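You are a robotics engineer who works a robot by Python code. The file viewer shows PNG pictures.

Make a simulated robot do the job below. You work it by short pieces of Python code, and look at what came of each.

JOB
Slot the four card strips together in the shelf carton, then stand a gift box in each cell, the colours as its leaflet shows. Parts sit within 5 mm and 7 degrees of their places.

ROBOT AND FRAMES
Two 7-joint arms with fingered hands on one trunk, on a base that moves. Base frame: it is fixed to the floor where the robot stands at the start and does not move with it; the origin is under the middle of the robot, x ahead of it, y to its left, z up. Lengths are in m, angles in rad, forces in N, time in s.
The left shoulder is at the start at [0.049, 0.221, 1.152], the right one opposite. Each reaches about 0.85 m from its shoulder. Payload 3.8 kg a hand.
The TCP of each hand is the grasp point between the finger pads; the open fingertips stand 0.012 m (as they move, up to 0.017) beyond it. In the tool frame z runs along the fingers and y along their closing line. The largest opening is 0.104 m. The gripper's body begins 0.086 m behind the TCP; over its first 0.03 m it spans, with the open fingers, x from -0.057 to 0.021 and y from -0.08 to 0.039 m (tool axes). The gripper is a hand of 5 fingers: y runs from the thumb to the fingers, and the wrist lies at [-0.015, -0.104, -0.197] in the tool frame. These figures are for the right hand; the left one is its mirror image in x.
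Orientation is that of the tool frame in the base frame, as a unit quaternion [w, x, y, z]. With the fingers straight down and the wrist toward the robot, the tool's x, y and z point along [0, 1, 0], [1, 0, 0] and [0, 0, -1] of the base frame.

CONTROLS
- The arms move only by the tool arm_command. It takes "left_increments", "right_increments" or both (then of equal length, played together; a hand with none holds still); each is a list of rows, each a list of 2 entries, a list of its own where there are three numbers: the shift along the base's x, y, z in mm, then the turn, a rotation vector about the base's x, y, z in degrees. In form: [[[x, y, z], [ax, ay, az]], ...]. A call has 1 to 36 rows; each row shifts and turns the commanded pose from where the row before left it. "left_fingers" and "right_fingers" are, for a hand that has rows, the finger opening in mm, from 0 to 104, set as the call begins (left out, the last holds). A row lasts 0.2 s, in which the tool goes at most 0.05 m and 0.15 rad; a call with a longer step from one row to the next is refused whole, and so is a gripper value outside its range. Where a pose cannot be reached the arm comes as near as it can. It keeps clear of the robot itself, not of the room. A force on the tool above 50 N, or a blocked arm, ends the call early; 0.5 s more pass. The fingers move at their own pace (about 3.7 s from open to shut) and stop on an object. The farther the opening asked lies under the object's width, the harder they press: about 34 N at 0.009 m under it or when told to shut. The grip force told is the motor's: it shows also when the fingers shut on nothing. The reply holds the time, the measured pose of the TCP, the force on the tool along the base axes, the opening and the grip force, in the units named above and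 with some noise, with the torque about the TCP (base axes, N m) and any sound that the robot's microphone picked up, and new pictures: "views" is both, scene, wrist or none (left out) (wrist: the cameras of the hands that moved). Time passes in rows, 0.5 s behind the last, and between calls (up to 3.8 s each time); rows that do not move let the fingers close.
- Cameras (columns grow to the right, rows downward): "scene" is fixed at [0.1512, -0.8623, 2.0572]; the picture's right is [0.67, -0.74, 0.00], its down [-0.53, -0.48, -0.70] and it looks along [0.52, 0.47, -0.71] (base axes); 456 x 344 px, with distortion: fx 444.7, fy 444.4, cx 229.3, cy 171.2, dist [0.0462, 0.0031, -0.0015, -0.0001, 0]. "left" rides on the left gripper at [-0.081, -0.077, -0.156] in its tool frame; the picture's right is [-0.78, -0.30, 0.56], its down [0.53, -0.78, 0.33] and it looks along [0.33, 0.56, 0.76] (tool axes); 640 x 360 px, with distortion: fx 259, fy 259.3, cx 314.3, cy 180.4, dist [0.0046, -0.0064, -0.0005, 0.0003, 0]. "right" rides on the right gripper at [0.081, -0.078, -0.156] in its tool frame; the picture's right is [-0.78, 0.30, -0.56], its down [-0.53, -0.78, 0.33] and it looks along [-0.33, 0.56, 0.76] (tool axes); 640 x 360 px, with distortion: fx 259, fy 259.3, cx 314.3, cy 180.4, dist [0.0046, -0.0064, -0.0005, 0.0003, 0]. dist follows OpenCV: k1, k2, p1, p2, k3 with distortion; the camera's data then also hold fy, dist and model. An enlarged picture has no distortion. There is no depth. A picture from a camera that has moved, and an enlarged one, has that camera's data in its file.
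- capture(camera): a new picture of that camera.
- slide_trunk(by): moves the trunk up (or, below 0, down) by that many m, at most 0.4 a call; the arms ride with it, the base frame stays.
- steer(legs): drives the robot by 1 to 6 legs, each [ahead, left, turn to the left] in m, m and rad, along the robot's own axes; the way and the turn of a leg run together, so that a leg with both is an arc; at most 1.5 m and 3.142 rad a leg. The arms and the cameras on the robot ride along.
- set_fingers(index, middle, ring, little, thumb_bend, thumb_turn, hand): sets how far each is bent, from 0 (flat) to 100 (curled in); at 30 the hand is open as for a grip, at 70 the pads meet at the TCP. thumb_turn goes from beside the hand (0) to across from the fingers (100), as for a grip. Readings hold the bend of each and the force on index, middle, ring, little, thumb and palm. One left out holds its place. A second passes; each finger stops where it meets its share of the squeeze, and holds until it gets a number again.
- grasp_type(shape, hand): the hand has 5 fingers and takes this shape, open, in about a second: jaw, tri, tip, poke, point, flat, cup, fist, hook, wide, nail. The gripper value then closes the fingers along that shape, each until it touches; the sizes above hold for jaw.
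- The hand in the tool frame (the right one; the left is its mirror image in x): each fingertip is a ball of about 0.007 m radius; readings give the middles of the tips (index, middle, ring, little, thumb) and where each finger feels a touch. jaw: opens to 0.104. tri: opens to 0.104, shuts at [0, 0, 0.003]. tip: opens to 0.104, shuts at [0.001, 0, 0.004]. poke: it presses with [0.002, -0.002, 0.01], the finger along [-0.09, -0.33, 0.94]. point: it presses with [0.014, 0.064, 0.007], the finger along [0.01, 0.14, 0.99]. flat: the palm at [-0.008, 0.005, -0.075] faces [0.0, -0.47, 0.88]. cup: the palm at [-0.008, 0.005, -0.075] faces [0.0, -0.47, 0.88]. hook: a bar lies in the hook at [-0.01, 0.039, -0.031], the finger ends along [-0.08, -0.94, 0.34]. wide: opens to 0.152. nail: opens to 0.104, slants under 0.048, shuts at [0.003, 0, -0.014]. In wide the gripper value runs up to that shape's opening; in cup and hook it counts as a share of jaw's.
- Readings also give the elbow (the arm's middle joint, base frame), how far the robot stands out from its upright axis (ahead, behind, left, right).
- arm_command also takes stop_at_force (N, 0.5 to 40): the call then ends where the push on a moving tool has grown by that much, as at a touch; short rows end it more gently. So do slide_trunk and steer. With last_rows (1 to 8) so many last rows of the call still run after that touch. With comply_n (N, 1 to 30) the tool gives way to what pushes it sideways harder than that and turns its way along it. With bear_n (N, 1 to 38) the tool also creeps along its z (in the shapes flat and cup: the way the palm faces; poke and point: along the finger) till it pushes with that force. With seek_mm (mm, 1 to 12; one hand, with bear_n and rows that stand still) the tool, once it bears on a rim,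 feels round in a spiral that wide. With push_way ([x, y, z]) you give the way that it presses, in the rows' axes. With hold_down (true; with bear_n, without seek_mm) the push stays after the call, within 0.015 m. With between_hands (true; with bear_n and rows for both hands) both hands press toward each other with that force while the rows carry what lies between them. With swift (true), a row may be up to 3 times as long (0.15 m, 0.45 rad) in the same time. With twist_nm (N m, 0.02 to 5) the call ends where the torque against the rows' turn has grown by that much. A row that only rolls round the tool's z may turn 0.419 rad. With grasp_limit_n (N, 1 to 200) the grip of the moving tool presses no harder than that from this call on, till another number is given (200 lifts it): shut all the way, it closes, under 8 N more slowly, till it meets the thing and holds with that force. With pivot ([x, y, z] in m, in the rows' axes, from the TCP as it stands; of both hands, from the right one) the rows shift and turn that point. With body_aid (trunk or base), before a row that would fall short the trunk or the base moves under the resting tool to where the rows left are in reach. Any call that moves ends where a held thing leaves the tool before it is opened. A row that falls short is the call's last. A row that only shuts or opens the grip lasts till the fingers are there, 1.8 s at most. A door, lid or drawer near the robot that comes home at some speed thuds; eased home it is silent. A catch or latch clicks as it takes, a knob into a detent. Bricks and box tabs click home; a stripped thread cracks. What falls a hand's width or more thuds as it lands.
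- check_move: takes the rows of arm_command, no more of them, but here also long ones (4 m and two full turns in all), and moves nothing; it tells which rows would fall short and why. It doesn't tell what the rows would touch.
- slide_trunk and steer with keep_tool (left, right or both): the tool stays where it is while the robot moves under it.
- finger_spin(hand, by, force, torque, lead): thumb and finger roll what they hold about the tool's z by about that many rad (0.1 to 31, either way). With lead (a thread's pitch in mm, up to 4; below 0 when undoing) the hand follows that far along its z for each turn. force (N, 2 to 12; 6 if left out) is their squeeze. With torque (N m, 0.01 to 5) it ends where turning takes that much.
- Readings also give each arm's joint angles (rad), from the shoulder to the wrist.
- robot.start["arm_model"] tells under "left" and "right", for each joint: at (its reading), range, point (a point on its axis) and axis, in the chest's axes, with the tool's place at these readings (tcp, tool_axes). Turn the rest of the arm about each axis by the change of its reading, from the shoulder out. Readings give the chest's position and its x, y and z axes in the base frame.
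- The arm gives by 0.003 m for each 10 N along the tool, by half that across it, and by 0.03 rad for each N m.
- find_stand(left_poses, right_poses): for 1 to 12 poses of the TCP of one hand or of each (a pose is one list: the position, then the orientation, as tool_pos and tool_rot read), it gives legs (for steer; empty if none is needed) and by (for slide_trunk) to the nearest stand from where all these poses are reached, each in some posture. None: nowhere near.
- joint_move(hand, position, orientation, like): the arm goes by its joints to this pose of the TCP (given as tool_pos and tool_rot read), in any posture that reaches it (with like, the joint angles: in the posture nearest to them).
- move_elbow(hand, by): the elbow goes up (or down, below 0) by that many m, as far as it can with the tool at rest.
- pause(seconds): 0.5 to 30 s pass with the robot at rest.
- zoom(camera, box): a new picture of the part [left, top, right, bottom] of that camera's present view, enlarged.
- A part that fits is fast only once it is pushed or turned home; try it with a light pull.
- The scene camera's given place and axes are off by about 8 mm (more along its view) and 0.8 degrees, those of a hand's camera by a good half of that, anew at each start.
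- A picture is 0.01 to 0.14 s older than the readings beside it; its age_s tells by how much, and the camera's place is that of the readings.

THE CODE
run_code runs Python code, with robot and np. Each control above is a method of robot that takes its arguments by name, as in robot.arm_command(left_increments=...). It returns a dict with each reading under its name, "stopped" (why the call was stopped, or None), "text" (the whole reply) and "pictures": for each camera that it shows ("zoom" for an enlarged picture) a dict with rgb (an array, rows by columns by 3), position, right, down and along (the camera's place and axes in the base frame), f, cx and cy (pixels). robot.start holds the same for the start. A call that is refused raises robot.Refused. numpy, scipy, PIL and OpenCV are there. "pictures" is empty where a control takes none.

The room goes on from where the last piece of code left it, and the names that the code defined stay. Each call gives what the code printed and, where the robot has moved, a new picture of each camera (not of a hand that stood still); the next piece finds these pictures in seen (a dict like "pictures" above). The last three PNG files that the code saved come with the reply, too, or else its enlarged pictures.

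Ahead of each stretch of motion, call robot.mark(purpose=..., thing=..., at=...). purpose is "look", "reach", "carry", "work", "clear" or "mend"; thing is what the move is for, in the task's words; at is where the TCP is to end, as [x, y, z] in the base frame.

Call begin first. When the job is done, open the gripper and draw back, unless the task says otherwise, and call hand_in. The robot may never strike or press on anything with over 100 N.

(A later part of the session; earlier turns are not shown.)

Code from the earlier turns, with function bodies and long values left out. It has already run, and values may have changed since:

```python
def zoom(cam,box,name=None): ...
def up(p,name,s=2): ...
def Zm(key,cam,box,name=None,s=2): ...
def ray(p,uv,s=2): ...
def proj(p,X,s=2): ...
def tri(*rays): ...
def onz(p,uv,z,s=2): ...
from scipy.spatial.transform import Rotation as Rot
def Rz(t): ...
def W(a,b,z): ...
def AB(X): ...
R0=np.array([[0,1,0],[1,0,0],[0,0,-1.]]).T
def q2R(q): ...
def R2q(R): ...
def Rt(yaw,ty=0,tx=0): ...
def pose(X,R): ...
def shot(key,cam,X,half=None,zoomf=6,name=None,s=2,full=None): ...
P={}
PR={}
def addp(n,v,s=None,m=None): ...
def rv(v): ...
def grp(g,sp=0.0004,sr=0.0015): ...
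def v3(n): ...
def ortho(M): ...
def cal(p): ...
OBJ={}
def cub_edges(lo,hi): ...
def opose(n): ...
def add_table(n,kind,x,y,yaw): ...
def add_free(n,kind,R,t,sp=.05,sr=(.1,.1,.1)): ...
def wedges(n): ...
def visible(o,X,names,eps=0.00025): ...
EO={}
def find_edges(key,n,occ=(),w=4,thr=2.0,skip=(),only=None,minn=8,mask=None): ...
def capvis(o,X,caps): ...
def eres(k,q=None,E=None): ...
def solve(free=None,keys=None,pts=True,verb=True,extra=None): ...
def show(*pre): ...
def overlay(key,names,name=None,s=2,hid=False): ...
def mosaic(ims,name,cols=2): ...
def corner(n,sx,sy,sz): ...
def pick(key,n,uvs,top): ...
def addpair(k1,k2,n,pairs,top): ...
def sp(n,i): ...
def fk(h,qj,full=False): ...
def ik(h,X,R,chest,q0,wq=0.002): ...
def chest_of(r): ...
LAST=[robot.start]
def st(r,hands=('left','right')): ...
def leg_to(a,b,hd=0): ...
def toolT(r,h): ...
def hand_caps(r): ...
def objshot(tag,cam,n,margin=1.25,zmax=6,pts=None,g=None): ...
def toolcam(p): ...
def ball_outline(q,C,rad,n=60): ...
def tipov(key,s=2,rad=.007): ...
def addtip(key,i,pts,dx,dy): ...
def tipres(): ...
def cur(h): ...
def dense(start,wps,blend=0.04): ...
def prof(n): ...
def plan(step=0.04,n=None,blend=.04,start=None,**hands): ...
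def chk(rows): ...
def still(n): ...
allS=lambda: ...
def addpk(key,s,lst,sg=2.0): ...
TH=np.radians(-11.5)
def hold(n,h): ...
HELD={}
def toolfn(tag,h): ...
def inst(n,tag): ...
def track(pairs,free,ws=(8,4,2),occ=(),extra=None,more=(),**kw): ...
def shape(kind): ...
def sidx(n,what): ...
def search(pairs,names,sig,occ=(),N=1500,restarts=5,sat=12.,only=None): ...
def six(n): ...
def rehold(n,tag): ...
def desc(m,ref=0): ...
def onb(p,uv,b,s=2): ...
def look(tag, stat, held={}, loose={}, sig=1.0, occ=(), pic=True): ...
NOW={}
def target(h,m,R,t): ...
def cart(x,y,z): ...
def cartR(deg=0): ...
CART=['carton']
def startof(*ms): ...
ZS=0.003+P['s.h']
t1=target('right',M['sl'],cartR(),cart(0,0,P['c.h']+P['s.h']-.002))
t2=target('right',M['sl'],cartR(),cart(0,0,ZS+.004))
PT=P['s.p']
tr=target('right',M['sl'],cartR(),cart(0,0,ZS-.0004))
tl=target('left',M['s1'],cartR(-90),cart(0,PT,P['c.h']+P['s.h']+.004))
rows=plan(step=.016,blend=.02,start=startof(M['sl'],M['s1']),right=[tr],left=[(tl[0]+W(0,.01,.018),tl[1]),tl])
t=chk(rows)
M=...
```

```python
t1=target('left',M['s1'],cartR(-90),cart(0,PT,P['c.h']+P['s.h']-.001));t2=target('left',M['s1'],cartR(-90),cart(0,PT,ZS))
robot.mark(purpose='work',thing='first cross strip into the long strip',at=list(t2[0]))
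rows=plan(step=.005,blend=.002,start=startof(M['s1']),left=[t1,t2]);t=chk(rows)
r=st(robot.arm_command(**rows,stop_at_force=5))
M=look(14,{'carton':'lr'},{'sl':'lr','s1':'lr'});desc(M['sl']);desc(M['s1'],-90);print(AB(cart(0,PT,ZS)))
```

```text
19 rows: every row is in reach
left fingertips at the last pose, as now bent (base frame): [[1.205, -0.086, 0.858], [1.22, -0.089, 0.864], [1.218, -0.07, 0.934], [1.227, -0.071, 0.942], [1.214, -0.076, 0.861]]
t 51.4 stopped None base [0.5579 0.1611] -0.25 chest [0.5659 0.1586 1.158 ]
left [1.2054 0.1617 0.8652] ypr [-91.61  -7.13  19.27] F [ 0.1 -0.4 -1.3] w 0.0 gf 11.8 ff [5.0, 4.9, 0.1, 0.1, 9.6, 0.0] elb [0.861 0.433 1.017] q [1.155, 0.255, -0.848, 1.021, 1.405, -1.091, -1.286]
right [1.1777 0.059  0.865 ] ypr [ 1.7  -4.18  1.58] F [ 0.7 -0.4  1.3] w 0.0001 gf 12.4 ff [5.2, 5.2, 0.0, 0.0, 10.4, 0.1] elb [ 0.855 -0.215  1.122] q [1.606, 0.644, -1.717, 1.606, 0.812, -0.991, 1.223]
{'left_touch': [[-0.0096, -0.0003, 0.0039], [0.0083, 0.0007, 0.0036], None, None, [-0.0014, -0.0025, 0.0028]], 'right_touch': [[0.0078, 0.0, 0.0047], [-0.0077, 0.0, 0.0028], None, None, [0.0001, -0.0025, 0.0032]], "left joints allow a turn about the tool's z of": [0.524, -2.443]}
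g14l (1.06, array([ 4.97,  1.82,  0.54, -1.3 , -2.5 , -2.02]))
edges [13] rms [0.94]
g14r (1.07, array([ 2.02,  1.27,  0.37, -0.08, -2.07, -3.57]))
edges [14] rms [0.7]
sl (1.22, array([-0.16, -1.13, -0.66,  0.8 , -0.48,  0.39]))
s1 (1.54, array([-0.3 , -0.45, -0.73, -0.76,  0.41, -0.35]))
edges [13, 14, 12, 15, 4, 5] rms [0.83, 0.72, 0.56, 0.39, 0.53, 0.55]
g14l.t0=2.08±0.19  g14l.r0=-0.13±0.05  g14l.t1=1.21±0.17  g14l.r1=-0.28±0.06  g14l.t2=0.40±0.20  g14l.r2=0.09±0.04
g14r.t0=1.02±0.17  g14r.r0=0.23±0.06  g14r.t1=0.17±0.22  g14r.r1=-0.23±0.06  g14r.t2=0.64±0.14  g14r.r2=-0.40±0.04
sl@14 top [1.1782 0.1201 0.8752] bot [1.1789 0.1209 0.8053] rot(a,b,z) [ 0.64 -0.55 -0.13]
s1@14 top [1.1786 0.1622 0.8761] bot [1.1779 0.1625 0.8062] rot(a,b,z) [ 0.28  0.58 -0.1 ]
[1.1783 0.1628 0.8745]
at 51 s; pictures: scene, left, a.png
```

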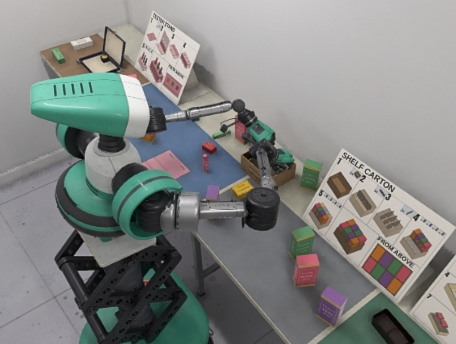

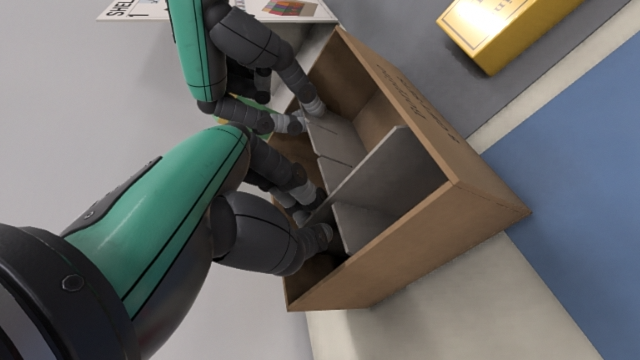

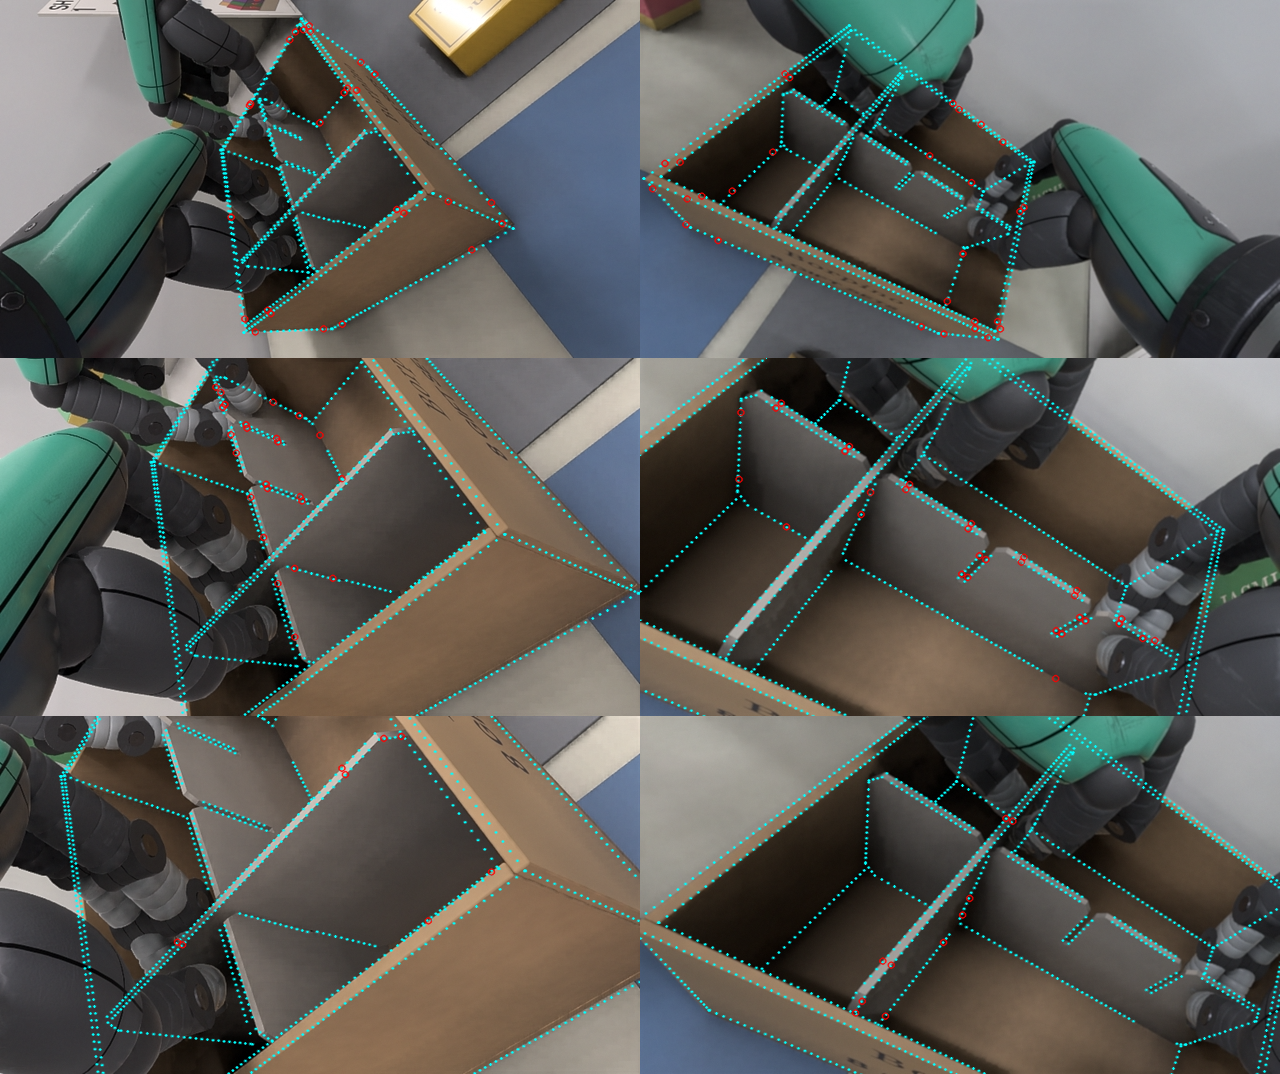

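```python
for k in [k for k in EO if k[0][1:3]=='14']: del EO[k]
for n in('sl','s1'):
    R,t=opose(M[n]);add_free(n+'~14_',OBJ[n]['kind'],R,t,.003,(.05,.05,.05));NOW[n]=n+'~14_'
Xl=cur('left')[1];Xr=cur('right')[1];c3=AB(opose('s3')[1]);print(c3)
G3=W(c3[0]+.0004,c3[1]+.029,.870)
out=[(Xl+[0,0,.125],None),(W(1.0,.76,1.0),Rt(-15,20)),(G3+[0,0,.09],Rt(0,20)),(G3+[0,0,.035],None)]
chk(plan(n=36,left=out+[(G3,None),(G3+[0,0,.14],None),(W(1.2,.25,1.01),Rt(-90,20)),(W(1.207,.079,.95),Rt(-91,20,7)),(W(1.207,.079,.865),None)]))
chk(plan(left=out))
def simulate(h,rows,start=None):
    R,X=start or cur(h);q=np.array(LAST[-1][h+'_joint angles']);ch=chest_of(LAST[-1]);o=[]
    for d,w in rows[h+'_increments']:
        X=X+np.array(d)/1000;R=rv(np.radians(w))@R;q,e,el=ik(h,X,R,ch,q);o.append(np.r_[AB(X),q,e,AB(el)])
    return np.array(o).round(2)
print(simulate('left',plan(left=out))[::3])
```

```text
[0.9583 0.8308 0.8788]
36 rows: every row is in reach
left fingertips at the last pose, as now bent (base frame): [[1.191, -0.165, 0.858], [1.206, -0.169, 0.863], [1.198, -0.167, 0.936], [1.207, -0.169, 0.944], [1.199, -0.156, 0.864]]
26 rows: every row is in reach
left fingertips at the last pose, as now bent (base frame): [[1.114, 0.644, 0.899], [1.118, 0.66, 0.905], [1.107, 0.653, 0.976], [1.108, 0.663, 0.985], [1.104, 0.653, 0.903]]
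[[ 1.2   0.16  0.88  1.17  0.26 -0.85  1.03  1.4  -1.1  -1.27  0.    0.86  0.43  1.02]
 [ 1.2   0.16  0.97  1.3   0.29 -0.82  1.11  1.42 -1.23 -1.13  0.    0.88  0.44  1.06]
 [ 1.17  0.26  0.99  1.19  0.58 -0.75  1.49  1.37 -1.25 -0.84  0.    0.84  0.52  1.05]
 [ 1.13  0.37  0.99  1.03  0.91 -0.63  1.76  1.36 -1.22 -0.64  0.    0.77  0.6   1.05]
 [ 1.1   0.48  1.    0.83  1.27 -0.49  1.89  1.45 -1.09 -0.52  0.    0.69  0.65  1.09]
 [ 1.06  0.59  1.    0.74  1.7  -0.58  1.89  1.67 -0.82 -0.48  0.    0.61  0.67  1.19]
 [ 1.02  0.71  1.    0.78  1.91 -0.76  1.79  1.81 -0.7  -0.51  0.    0.58  0.66  1.23]
 [ 0.98  0.81  0.98  0.78  1.96 -0.91  1.61  1.85 -0.62 -0.49  0.    0.57  0.66  1.24]
 [ 0.96  0.86  0.92  0.73  1.9  -1.04  1.49  1.83 -0.47 -0.46  0.    0.58  0.66  1.22]]
at 51 s; pictures: scene
```

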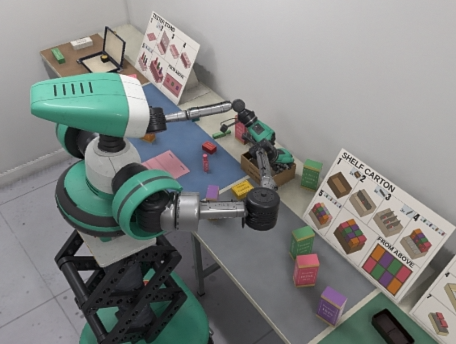

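```python
src6=r'''
def look(tag,cams,held={},loose={},stat={},sig=1.0,occ=(),pic=True,csig=.001):
    CN={'l':'left','r':'right','s':'scene'};M={};pars={}
    for n in held: M[n],pars[n]=rehold(n,tag)
    for n in loose:
        R,t=opose(NOW[n]);M[n]=f'{n}~{tag}_';pars[n]=M[n]
        if OBJ[n]['kind']=='box' and OBJ[NOW[n]]['mode']=='table': add_table(M[n],'box',t[0],t[1],np.arctan2(R[1,0],R[0,0]))
        else: add_free(M[n],OBJ[n]['kind'],R,t,.002,(.02,.02,.03))
        NOW[n]=M[n]
    stat=dict(stat);cf=[]
    if cams:
        o=CART[0];cn=f'cart{tag}_';add_table(cn,'cart',P[o+'.x'],P[o+'.y'],P[o+'.yaw']);CART[0]=cn;stat[cn]=cams;cf=[cn+'.']
        for a,s in(('x',csig),('y',csig),('yaw',csig*10)):PR[f'{cn}.{a}']=(P[f'{cn}.{a}'],s)
    oc=list(set(list(stat)+list(M.values())+list(NOW.values())+list(occ)+CART));allp=[];gs=set();first=True
    for c in (cams+''.join(x for x in 'lrs' if x not in cams)):
        pr=[(objshot(tag,CN[c],n,margin=1.12),n) for n in stat if c in stat[n]]
        if not pr:continue
        nm=[];sg=[];fr=[]
        if c!='s': g=f'g{tag}{c}';gs.add(g+'.');nm=six(g);sg=[.0007]*3+[.0018]*3;fr=[g+'.']
        if first and c in cams: nm+=[cn+'.x',cn+'.y',cn+'.yaw'];sg+=[csig,csig,csig*10];fr+=cf;first=False
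        if nm: print(c,search(pr,nm,sg,occ=oc,restarts=3));track(pr,fr,ws=(2,1.5),occ=oc)
        allp+=pr
    for n,cs in list(loose.items())+list(held.items()):
        pr=[(objshot(tag,CN[c],M[n],margin=1.15),M[n]) for c in cs];gs|={f'g{tag}{c}.' for c in cs if c!='s'}
        if OBJ[M[n]]['mode']=='table': nm=[pars[n]+a for a in('.x','.y','.yaw')]+[f'g{tag}{cs[0]}.t2']*(cs[0]!='s');sg=[.0012,.0012,.01,.0007][:len(nm)]
        else: nm=six(pars[n]);sg=[.001]*3+([.012,.025,.02] if n in held else [.005,.012,.015])
        print(n,search(pr,nm,np.array(sg)*sig,occ=oc,restarts=4));allp+=pr
    track(allp,list(gs)+cf+[p+'.' for p in pars.values()],ws=(2.5,1.5),occ=oc);show(*sorted(gs))
    if cams: print('carton',AB(cart(0,0,0)),round(np.degrees(P[CART[0]+'.yaw']-TH),2))
    if pic: mosaic([overlay(k,oc,s=1) for k,n in allp][-8:],'a.png')
    for k in allp: KEEP[k]=EO.pop(k,None)
    return M
KEEP={}
def rel(m,ref=0):
    R,t=opose(m);Rc,tc=opose(CART[0]);k=OBJ[m]['kind'];Rl=Rc.T@R
    if k=='box' and Rl[0,0]<0: ref=180
    e=Rot.from_matrix(Rl@Rz(np.radians(-ref))).as_rotvec(degrees=True)
    o=(t+R@[0,0,P['box.h'] if k=='box' else -P['s.h']]-tc)@Rc*1000;t=(t-tc)@Rc*1000;top,bot=(o,t) if k=='box' else(t,o)
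    print(m,'in carton mm: top',top.round(1),'bot',bot.round(1),'rot(a,b,z)',e.round(2))
'''
open('look2.py','w').write(src6);exec(src6)
robot.mark(purpose='clear',thing='long strip and first cross strip',at=list(Xl+[0,0,.125]))
r=st(robot.arm_command(left_increments=still(2),right_increments=still(2),left_fingers=12,right_fingers=12));HELD.clear()
M=look(15,'rl',loose={'sl':'lr','s1':'lr'});rel(M['sl']);rel(M['s1'],-90)
```

```text
t 53.1 stopped None base [0.5579 0.1611] -0.25 chest [0.5659 0.1586 1.158 ]
left [1.2055 0.1616 0.8643] ypr [-91.47  -7.05  19.14] F [ 0.1 -0.3  0.6] w 0.0117 gf 0.0 ff [0.0, 0.0, 0.1, 0.0, 0.0, 0.0] elb [0.861 0.433 1.017] q [1.154, 0.258, -0.848, 1.025, 1.405, -1.091, -1.286]
right [1.1777 0.059  0.865 ] ypr [ 1.7  -4.18  1.58] F [0.3 0.9 0. ] w 0.0116 gf 0.0 ff [0.0, 0.0, 0.0, 0.0, 0.0, 0.1] elb [ 0.855 -0.215  1.122] q [1.606, 0.644, -1.717, 1.606, 0.812, -0.991, 1.223]
{'left_mean force': [-0.08, 0.18, 0.06], 'right_mean force': [-0.05, 0.1, 0.05], "left joints allow a turn about the tool's z of": [0.524, -2.443], "right joints allow a turn about the tool's z of": [1.92, -1.92]}
r (1.16, array([ 0.31, -0.08,  0.76, -0.24, -1.87, -0.04, -0.7 , -0.33,  1.09]))
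edges [13] rms [0.51]
l (1.27, array([-1.21, -1.25,  1.5 , -0.23, -2.57, -0.13]))
edges [13] rms [0.65]
sl (1.33, array([ 0.69, -0.05, -0.63, -2.87,  1.65,  0.09]))
s1 (1.5, array([-0.28, -0.4 , -1.52,  0.14, -0.41, -0.18]))
edges [13, 13, 15, 14, 4, 5] rms [0.51, 0.62, 0.08, 0.18, 0.33, 0.17]
g15l.t0=-0.35±0.29  g15l.r0=-0.05±0.05  g15l.t1=-0.35±0.29  g15l.r1=-0.16±0.06  g15l.t2=0.92±0.19  g15l.r2=-0.04±0.06
g15r.t0=0.42±0.29  g15r.r0=-0.03±0.06  g15r.t1=0.36±0.30  g15r.r1=-0.15±0.06  g15r.t2=0.25±0.13  g15r.r2=-0.00±0.06
carton [1.1776 0.1207 0.8016] 0.59
sl~15_ in carton mm: top [ 1.4 -0.2 73.1] bot [ 0.8 -0.3  3.2] rot(a,b,z) [-0.08  0.56 -0.58]
s1~15_ in carton mm: top [ 1.2 41.4 73.1] bot [ 0.7 41.4  3.2] rot(a,b,z) [ 0.01  0.42 -0.85]
at 53 s; pictures: scene, right, left, a.png
```

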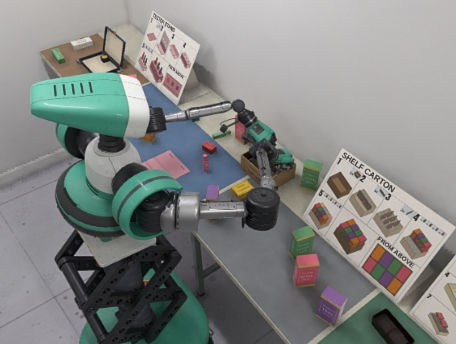

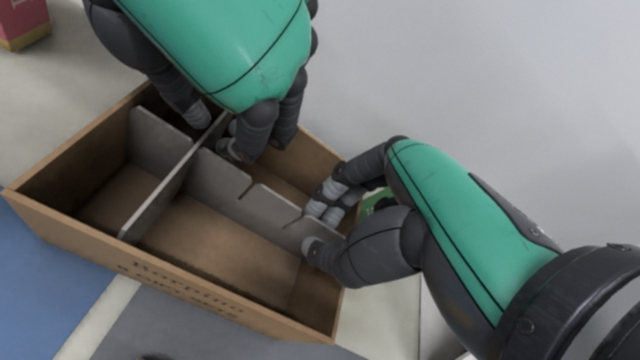

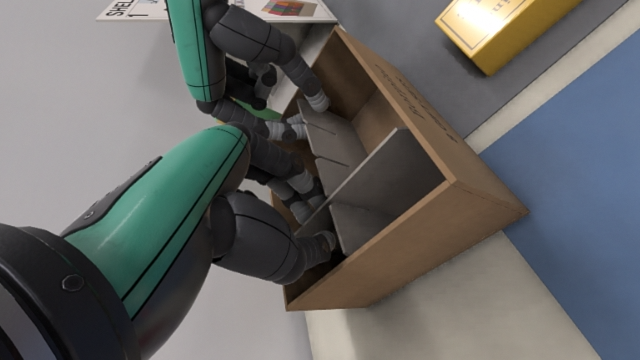

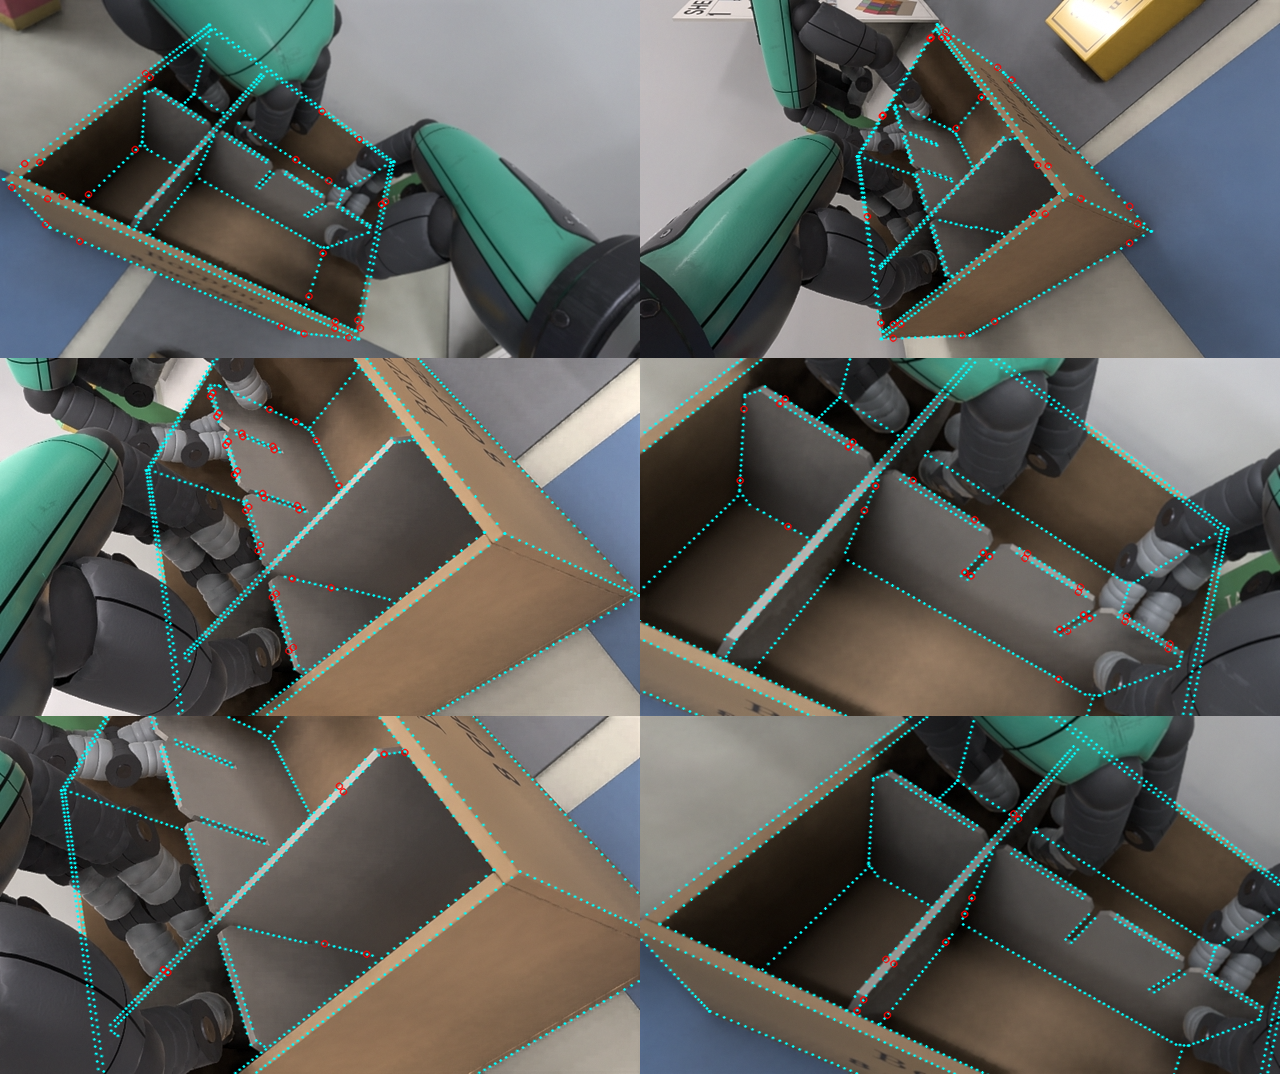

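```python
def pad(rows):
    n=max(len(v) for v in rows.values());return {k:v+still(n-len(v)) for k,v in rows.items()}
Xl=cur('left')[1];Xr=cur('right')[1]
robot.mark(purpose='reach',thing='second cross strip',at=list(G3))
out=[(Xl+[0,0,.125],None),(W(1.0,.76,1.0),Rt(-15,20)),(G3+[0,0,.09],Rt(0,20)),(G3+[0,0,.03],None)]
rows=pad({**plan(left=out),**plan(step=.03,right=[(Xr+[0,0,.10],None),(W(1.17,-0.03,1.02),Rt(0))])});t=chk(rows)
if t.startswith('every'):
    r=st(robot.arm_command(**rows))
    for n in('s2','s3'):NOW[n]=n
    M=look(16,'r',loose={'sl':'r','s1':'r','s3':'l'},stat={'amberL':'l'});rel(M['sl']);rel(M['s1'],-90);desc(M['s3']);print(AB(toolfn(16,'left')()[1]))
```

```text
26 rows: every row is in reach
left fingertips at the last pose, as now bent (base frame): [[1.121, 0.641, 0.894], [1.124, 0.657, 0.899], [1.104, 0.656, 0.962], [1.104, 0.665, 0.971], [1.096, 0.654, 0.897]]
right fingertips at the last pose, as now bent (base frame): [[1.154, -0.256, 1.015], [1.151, -0.272, 1.015], [1.129, -0.286, 1.075], [1.124, -0.296, 1.081], [1.126, -0.259, 1.016]]
t 58.8 stopped None base [0.5579 0.1611] -0.25 chest [0.5672 0.1593 1.1577]
left [0.9583 0.859  0.9016] ypr [-0.2   0.01 20.05] F [-0.1 -0.4 -0.1] w 0.0117 gf 0.0 ff [0.1, 0.1, 0.0, 0.0, 0.0, 0.0] elb [0.583 0.665 1.218] q [0.691, 1.888, -1.044, 1.492, 1.841, -0.426, -0.463]
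right [ 1.171  -0.0286  1.0201] ypr [ 0.05 -0.23  0.1 ] F [-1.6  0.1 -0.4] w 0.0118 gf 0.1 ff [0.0, 0.0, 0.0, 0.1, 0.0, 0.1] elb [ 0.82  -0.261  1.184] q [1.843, 0.848, -1.567, 1.658, 1.189, -1.229, 0.874]
{"left joints allow a turn about the tool's z of": [1.396, 0.0], "right joints allow a turn about the tool's z of": [2.094, -1.92]}
r (1.28, array([ 0.46,  0.13,  1.06,  2.27, -1.08, -0.37, -0.43, -0.15, -0.19]))
edges [12] rms [0.58]
<string>:52: RuntimeWarning: divide by zero encountered in scalar divide
l (-inf, array([ 0.,  0., -0.,  0.,  0.,  0.]))
edges [0] rms []
sl (1.83, array([-0.95, -0.42, -0.01,  0.36,  0.1 ,  0.03]))
s1 (1.81, array([-0.99, -0.35, -0.33,  0.54,  0.  , -0.12]))
s3 (1.61, array([ 0.1 , -1.4 , -1.76, -1.68,  2.65, -0.37]))
edges [13, 0, 17, 4, 9] rms [0.68, 0.29, 0.18, 0.4]
g16l.t0=-0.00±0.39  g16l.r0=0.01±0.09  g16l.t1=0.05±0.39  g16l.r1=-0.01±0.09  g16l.t2=0.06±0.39  g16l.r2=0.00±0.09
g16r.t0=0.17±0.37  g16r.r0=0.15±0.07  g16r.t1=0.13±0.37  g16r.r1=-0.10±0.07  g16r.t2=0.53±0.25  g16r.r2=0.01±0.08
carton [1.1771 0.1199 0.8016] 0.49
sl~16_ in carton mm: top [ 1.2 -0.1 73. ] bot [0.4 0.  3.1] rot(a,b,z) [ 0.11  0.68 -0.42]
s1~16_ in carton mm: top [ 1.1 41.6 73.1] bot [ 0.3 41.7  3.2] rot(a,b,z) [ 0.07  0.68 -0.72]
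s3~16_ top [0.9586 0.8296 0.8773] bot [0.9565 0.8289 0.8074] rot(a,b,z) [-0.62  1.67 -0.3 ]
[0.958  0.8578 0.9015]
at 59 s; pictures: scene, right, left, a.png
```

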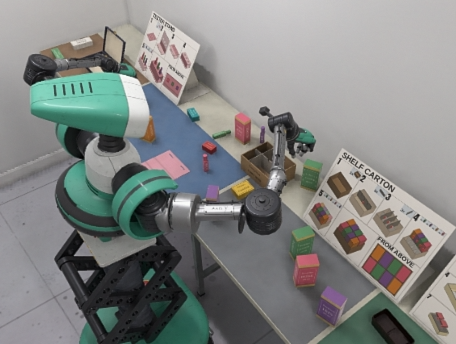

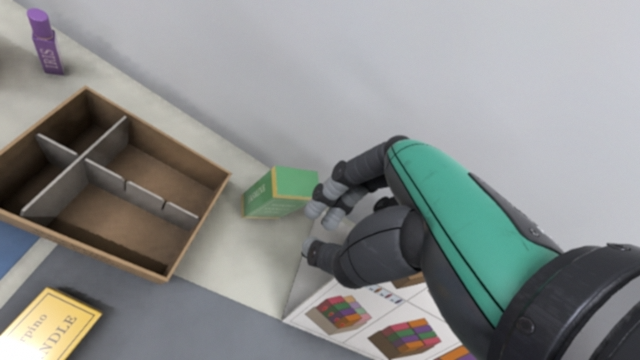

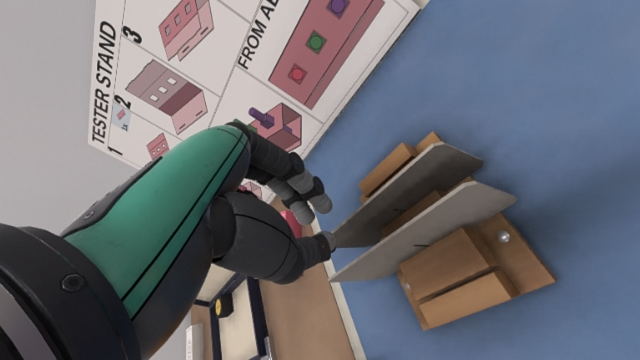

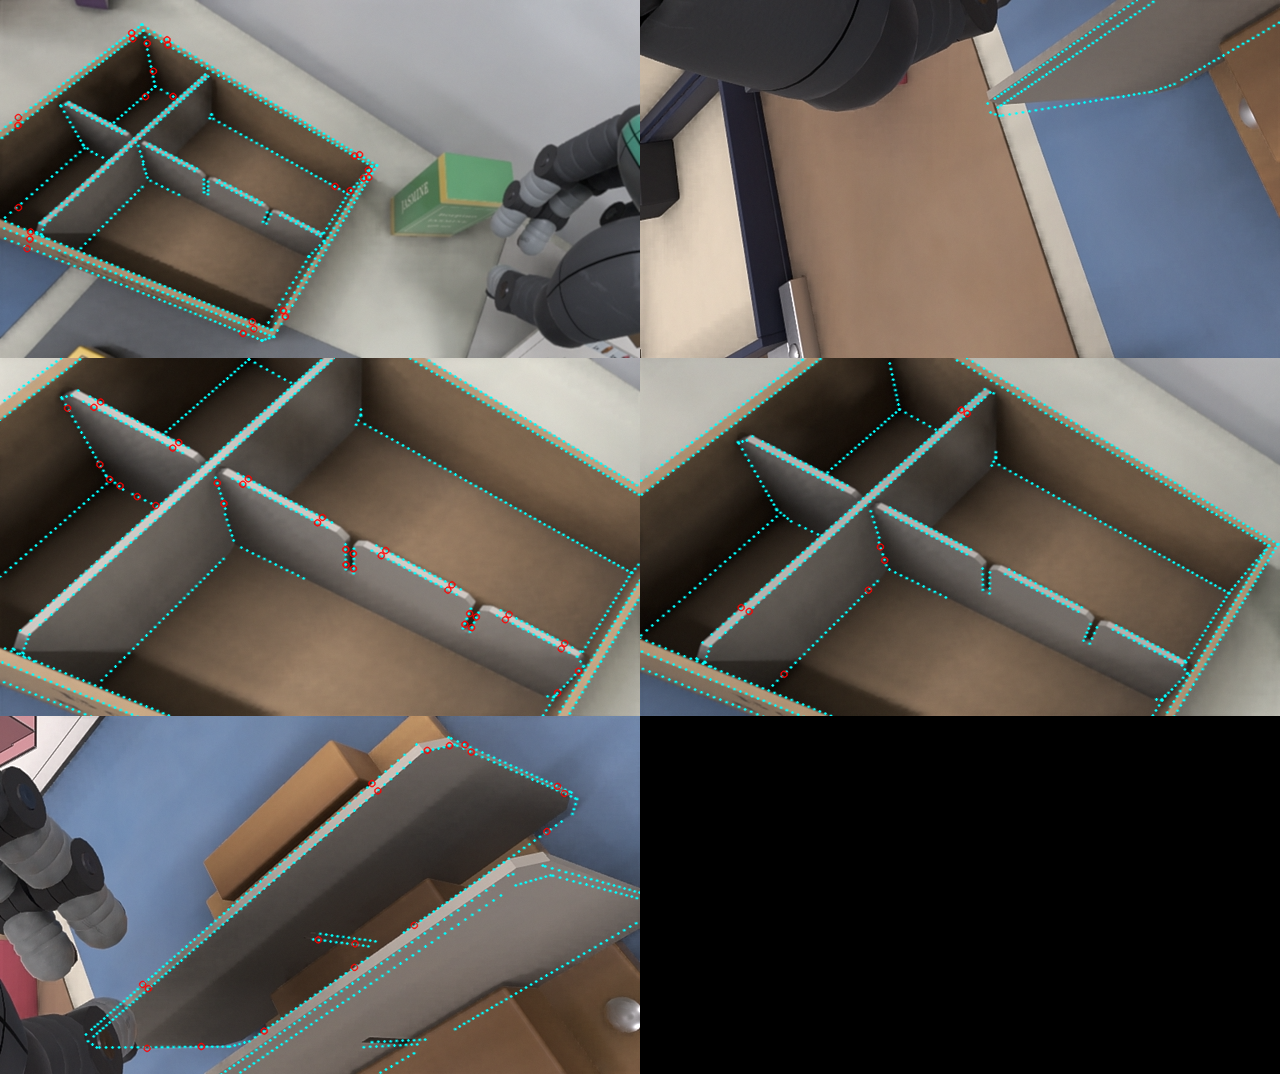

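```python
def pinch(a,b,da=.002,z=.871):
    X=W(a+da,b,z)
    r=st(robot.arm_command(**plan(step=.012,blend=.005,left=[(X+[0,0,.02],Rt(0,20)),(X,None)])),['left'])
    if max(r['left_finger forces'])<6:
        rows=plan(n=1,left=[(W(a+.0008,b,z),Rt(0,20))]);rows['left_increments']+=still(3)
        r=st(robot.arm_command(**rows,left_fingers=0,grasp_limit_n=11),['left']);print(r['left_fingertips'])
    return r
r=pinch(0.9583,0.8308+.028)
NOW.pop('s3');hold('s3','left')
X0=cur('left')[1]
back=[(X0+[0,0,.15],None),(W(1.19,.30,1.02),Rt(-80,20,4)),(W(1.206,.085,.99),Rt(-90,20,6)),(W(1.206,.078,.955),None)]
rows=plan(left=back,blend=.05);t=chk(rows);print(simulate('left',rows)[::3])
```

```text
t 60.0 stopped None base [0.5579 0.1611] -0.25 chest [0.5673 0.1592 1.1576]
left [0.9606 0.8601 0.8698] ypr [-0.29  0.02 20.06] F [ 0.5 -0.5 -1.1] w 0.0117 gf 0.1 ff [0.0, 0.0, 0.0, 0.0, 0.0, 0.1] elb [0.595 0.665 1.201] q [0.668, 1.831, -1.07, 1.456, 1.815, -0.372, -0.454]
{"left joints allow a turn about the tool's z of": [1.396, 0.0]}
t 61.3 stopped None base [0.5579 0.1612] -0.25 chest [0.5673 0.1592 1.1576]
left [0.9585 0.8584 0.8704] ypr [ 0.23 -0.34 19.84] F [-0.8 -0.2 -0.3] w 0.0004 gf 10.7 ff [5.1, 4.3, 0.0, 0.1, 9.2, 0.0] elb [0.588 0.667 1.207] q [0.667, 1.847, -1.079, 1.475, 1.817, -0.358, -0.435]
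{'left_mean force': [0.3, -0.08, -0.02], 'left_touch': [[-0.0077, 0.0003, 0.0045], [0.009, 0.0001, 0.0028], None, None, [-0.0001, -0.0024, 0.0018]], 'right_mean force': [0.2, 0.04, 0.06], "left joints allow a turn about the tool's z of": [1.396, 0.0]}
[[-0.0078, 0.0044, 0.0039], [0.0089, 0.005, 0.0033], [0.0252, -0.0074, -0.0587], [0.0355, -0.0083, -0.0661], [-0.0008, -0.0075, 0.0017]]
28 rows: every row is in reach
left fingertips at the last pose, as now bent (base frame): [[1.191, -0.167, 0.948], [1.206, -0.17, 0.955], [1.201, -0.164, 1.019], [1.209, -0.165, 1.03], [1.199, -0.157, 0.954]]
[[ 0.96  0.86  0.88  0.67  1.87 -1.07  1.49  1.82 -0.38 -0.43  0.    0.59  0.67  1.21]
 [ 0.96  0.86  0.98  0.74  1.98 -0.93  1.52  1.89 -0.59 -0.47  0.    0.57  0.66  1.24]
 [ 0.99  0.79  1.02  0.75  2.01 -0.78  1.66  1.87 -0.7  -0.48  0.    0.56  0.65  1.25]
 [ 1.03  0.68  1.02  0.68  1.89 -0.58  1.81  1.77 -0.79 -0.47  0.    0.59  0.66  1.23]
 [ 1.08  0.57  1.02  0.79  1.43 -0.41  1.85  1.47 -1.14 -0.49  0.    0.66  0.67  1.13]
 [ 1.12  0.46  1.02  1.06  1.04 -0.57  1.76  1.33 -1.35 -0.61  0.    0.75  0.62  1.08]
 [ 1.17  0.35  1.02  1.25  0.71 -0.71  1.53  1.3  -1.41 -0.79  0.    0.83  0.56  1.07]
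 [ 1.19  0.23  1.01  1.36  0.41 -0.83  1.31  1.25 -1.39 -0.87  0.    0.87  0.48  1.08]
 [ 1.2   0.12  0.99  1.45  0.11 -0.93  1.03  1.19 -1.31 -0.91  0.    0.89  0.39  1.09]
 [ 1.21  0.08  0.95  1.43 -0.   -0.96  0.89  1.16 -1.23 -0.95  0.    0.89  0.36  1.09]]
at 61 s; pictures: scene, left
```

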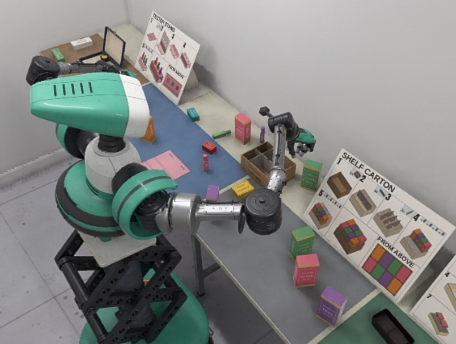

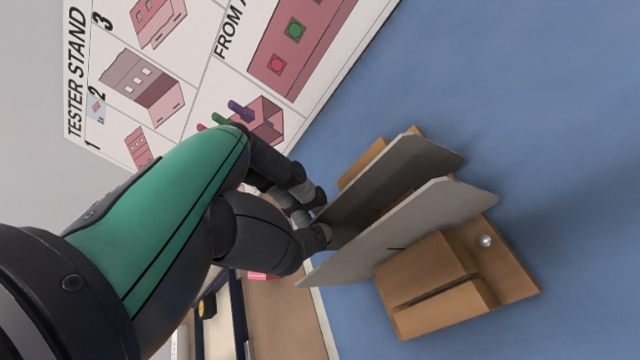

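```python
def Rypr(y,p,r): return Rz(TH)@Rot.from_euler('ZYX',[y,p,r],degrees=True).as_matrix()@R0
back=[(X0+[0,0,.15],None),(W(1.19,.30,1.02),Rypr(-80,-4,20)),(W(1.206,.085,.99),Rypr(-90,-6,20)),(W(1.206,.078,.955),None)]
robot.mark(purpose='carry',thing='second cross strip',at=list(W(1.206,.078,.866)))
rows=plan(left=back,blend=.05);t=chk(rows)
if t.startswith('every'):
    r=st(robot.arm_command(**rows));s2=NOW.pop('s2')
    P['s3@.r1']=np.radians(4)
    M=look(17,'rl',loose={'sl':'rl','s1':'rl'},held={'s3':'lr'},sig=1.7);rel(M['sl']);rel(M['s1'],-90);rel(M['s3'],-90)
```

```text
28 rows: every row is in reach
left fingertips at the last pose, as now bent (base frame): [[1.19, -0.168, 0.949], [1.206, -0.17, 0.956], [1.203, -0.151, 1.018], [1.212, -0.151, 1.028], [1.2, -0.157, 0.952]]
t 67.5 stopped None base [0.5579 0.1611] -0.25 chest [0.5675 0.1589 1.1572]
left [1.2071 0.0795 0.9544] ypr [-90.13  -5.64  20.28] F [ 0.1 -0.4  0.5] w 0.0001 gf 11.3 ff [4.9, 4.4, 0.1, 0.0, 9.3, 0.0] elb [0.884 0.377 1.059] q [1.319, 0.068, -0.841, 0.979, 1.248, -1.154, -1.056]
right [ 1.1712 -0.0289  1.0199] ypr [ 0.05 -0.23  0.1 ] F [-0.2 -0.4  0.4] w 0.0118 gf 0.1 ff [0.1, 0.0, 0.1, 0.1, 0.0, 0.0] elb [ 0.816 -0.261  1.185] q [1.864, 0.848, -1.592, 1.658, 1.199, -1.218, 0.878]
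{'left_touch': [[-0.0067, -0.0004, 0.0035], [0.0094, 0.0004, 0.0032], None, None, [0.0009, -0.0019, 0.0036]], "left joints allow a turn about the tool's z of": [0.349, -2.618]}
r (1.1, array([-0.38, -0.05,  1.56,  0.48, -1.76,  0.17, -0.12, -0.51,  0.26]))
edges [10] rms [0.56]
l (1.31, array([-0.2 ,  0.22,  1.53, -0.11, -0.8 ,  0.81]))
edges [9] rms [0.47]
sl (1.62, array([ 0.1 , -0.1 , -0.02, -0.21, -0.05,  0.01]))
s1 (2.02, array([-0.13, -0.1 , -0.16,  0.51, -1.48, -0.09]))
s3 (1.42, array([-0.  ,  0.59,  0.5 ,  1.  ,  0.79,  0.51]))
edges [10, 9, 16, 12, 2, 8, 10, 6] rms [0.55, 0.47, 0.26, 0.14, 0.31, 0.17, 0.23, 0.15]
g17l.t0=-0.17±0.31  g17l.r0=-0.08±0.07  g17l.t1=-0.38±0.31  g17l.r1=-0.12±0.06  g17l.t2=1.06±0.20  g17l.r2=0.01±0.06
g17r.t0=0.11±0.31  g17r.r0=0.13±0.06  g17r.t1=0.33±0.32  g17r.r1=-0.16±0.06  g17r.t2=0.69±0.22  g17r.r2=-0.02±0.06
carton [1.1772 0.1202 0.8016] 0.51
sl~17_ in carton mm: top [ 1.3 -0.2 73.1] bot [0.6 0.  3.2] rot(a,b,z) [ 0.17  0.58 -0.45]
s1~17_ in carton mm: top [ 1.4 41.5 73.2] bot [ 1.  39.6  3.3] rot(a,b,z) [-1.57  0.33 -0.87]
s3@17 in carton mm: top [  3.4 -41.4 160.7] bot [  5.6 -41.   90.9] rot(a,b,z) [ 0.29 -1.8   0.3 ]
at 67 s; pictures: scene, left, a.png
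```

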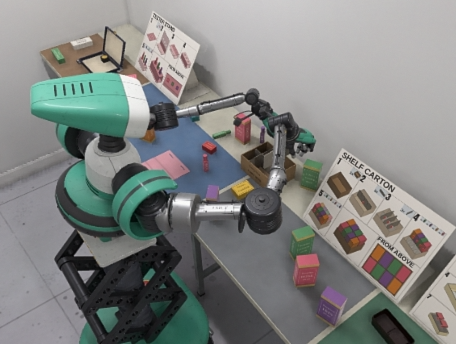

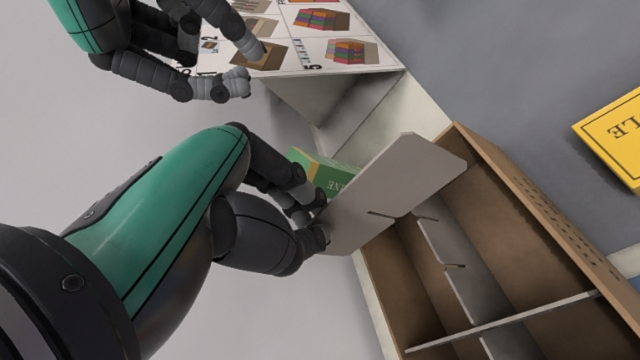

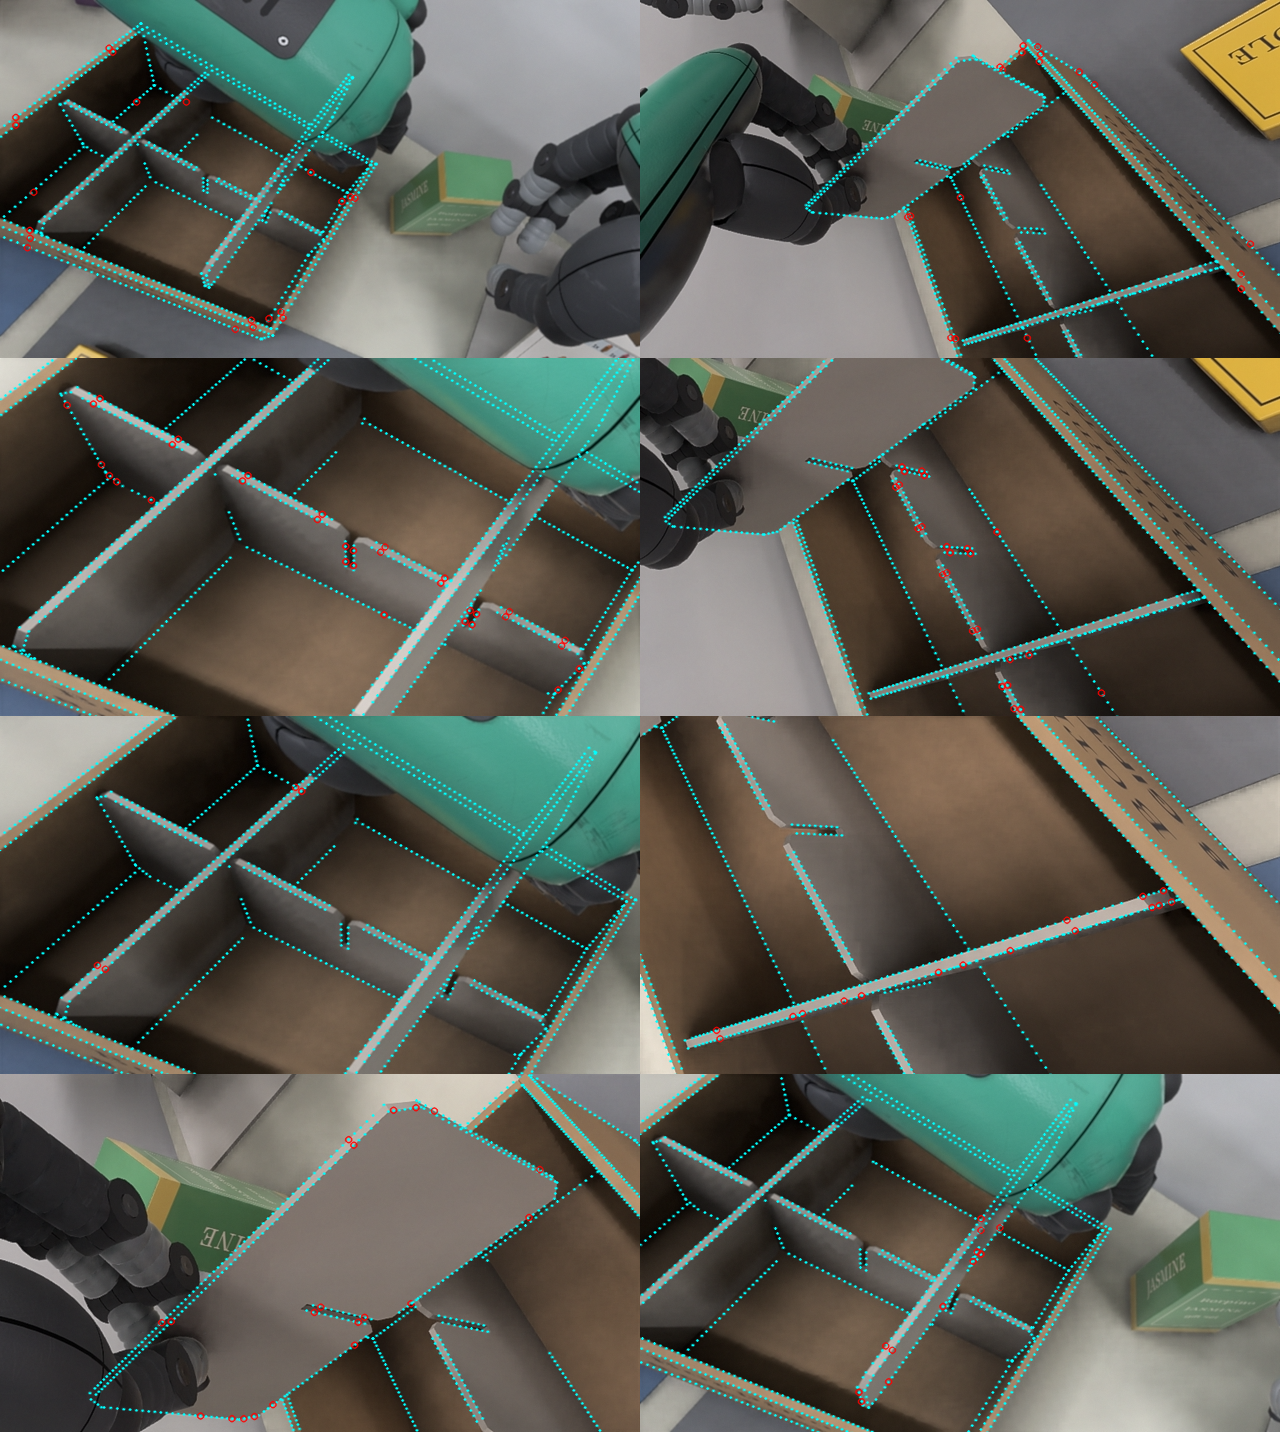

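```python
NOW['s1']='s1~16_'
t1=target('left',M['s3'],cartR(-90),cart(.0005,-PT,P['c.h']+P['s.h']+.001))
r=st(robot.arm_command(**plan(n=4,start=startof(M['s3']),left=[t1])),['left'])
M=look(18,'rl',loose={'sl':'rl'},held={'s3':'lr'});rel(M['sl']);rel(M['s3'],-90)
```

```text
t 68.6 stopped None base [0.5579 0.1611] -0.25 chest [0.5667 0.1593 1.1572]
left [1.2035 0.0773 0.9398] ypr [-89.85  -6.09  18.43] F [ 0.2 -0.1 -0.6] w 0.0001 gf 10.7 ff [4.8, 4.5, 0.1, 0.0, 9.3, 0.1] elb [0.88  0.377 1.055] q [1.306, 0.056, -0.838, 0.948, 1.258, -1.155, -1.066]
{'left_touch': [[-0.0077, 0.0004, 0.0028], [0.0095, 0.0006, 0.0029], None, None, [0.001, -0.002, 0.0032]], "left joints allow a turn about the tool's z of": [0.349, -2.618]}
r (1.21, array([ 0.07,  0.34,  1.8 ,  0.57, -0.91, -0.  , -0.33, -0.45,  0.08]))
edges [9] rms [0.42]
l (1.4, array([ 0.58, -0.95,  0.41, -1.68, -0.95,  0.7 ]))
edges [8] rms [0.34]
sl (1.49, array([-0.27, -0.46, -0.04,  0.19,  0.09,  0.07]))
s3 (1.44, array([-0.53,  0.43,  0.45,  0.61,  0.13,  0.19]))
edges [10, 8, 15, 11, 10, 6] rms [0.56, 0.32, 0.17, 0.07, 0.23, 0.21]
g18l.t0=0.11±0.31  g18l.r0=-0.07±0.07  g18l.t1=-0.60±0.32  g18l.r1=-0.11±0.06  g18l.t2=0.27±0.20  g18l.r2=0.03±0.06
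g18r.t0=-0.01±0.32  g18r.r0=0.17±0.06  g18r.t1=0.52±0.32  g18r.r1=-0.10±0.06  g18r.t2=0.82±0.22  g18r.r2=-0.02±0.06
carton [1.1767 0.1205 0.8016] 0.51
sl~18_ in carton mm: top [ 1.4 -0.1 73.2] bot [0.5 0.  3.3] rot(a,b,z) [ 0.09  0.69 -0.48]
s3@18 in carton mm: top [  0.5 -42.3 147.5] bot [  0.1 -42.1  77.6] rot(a,b,z) [0.14 0.32 0.33]
at 69 s; pictures: scene, left, a.png
```

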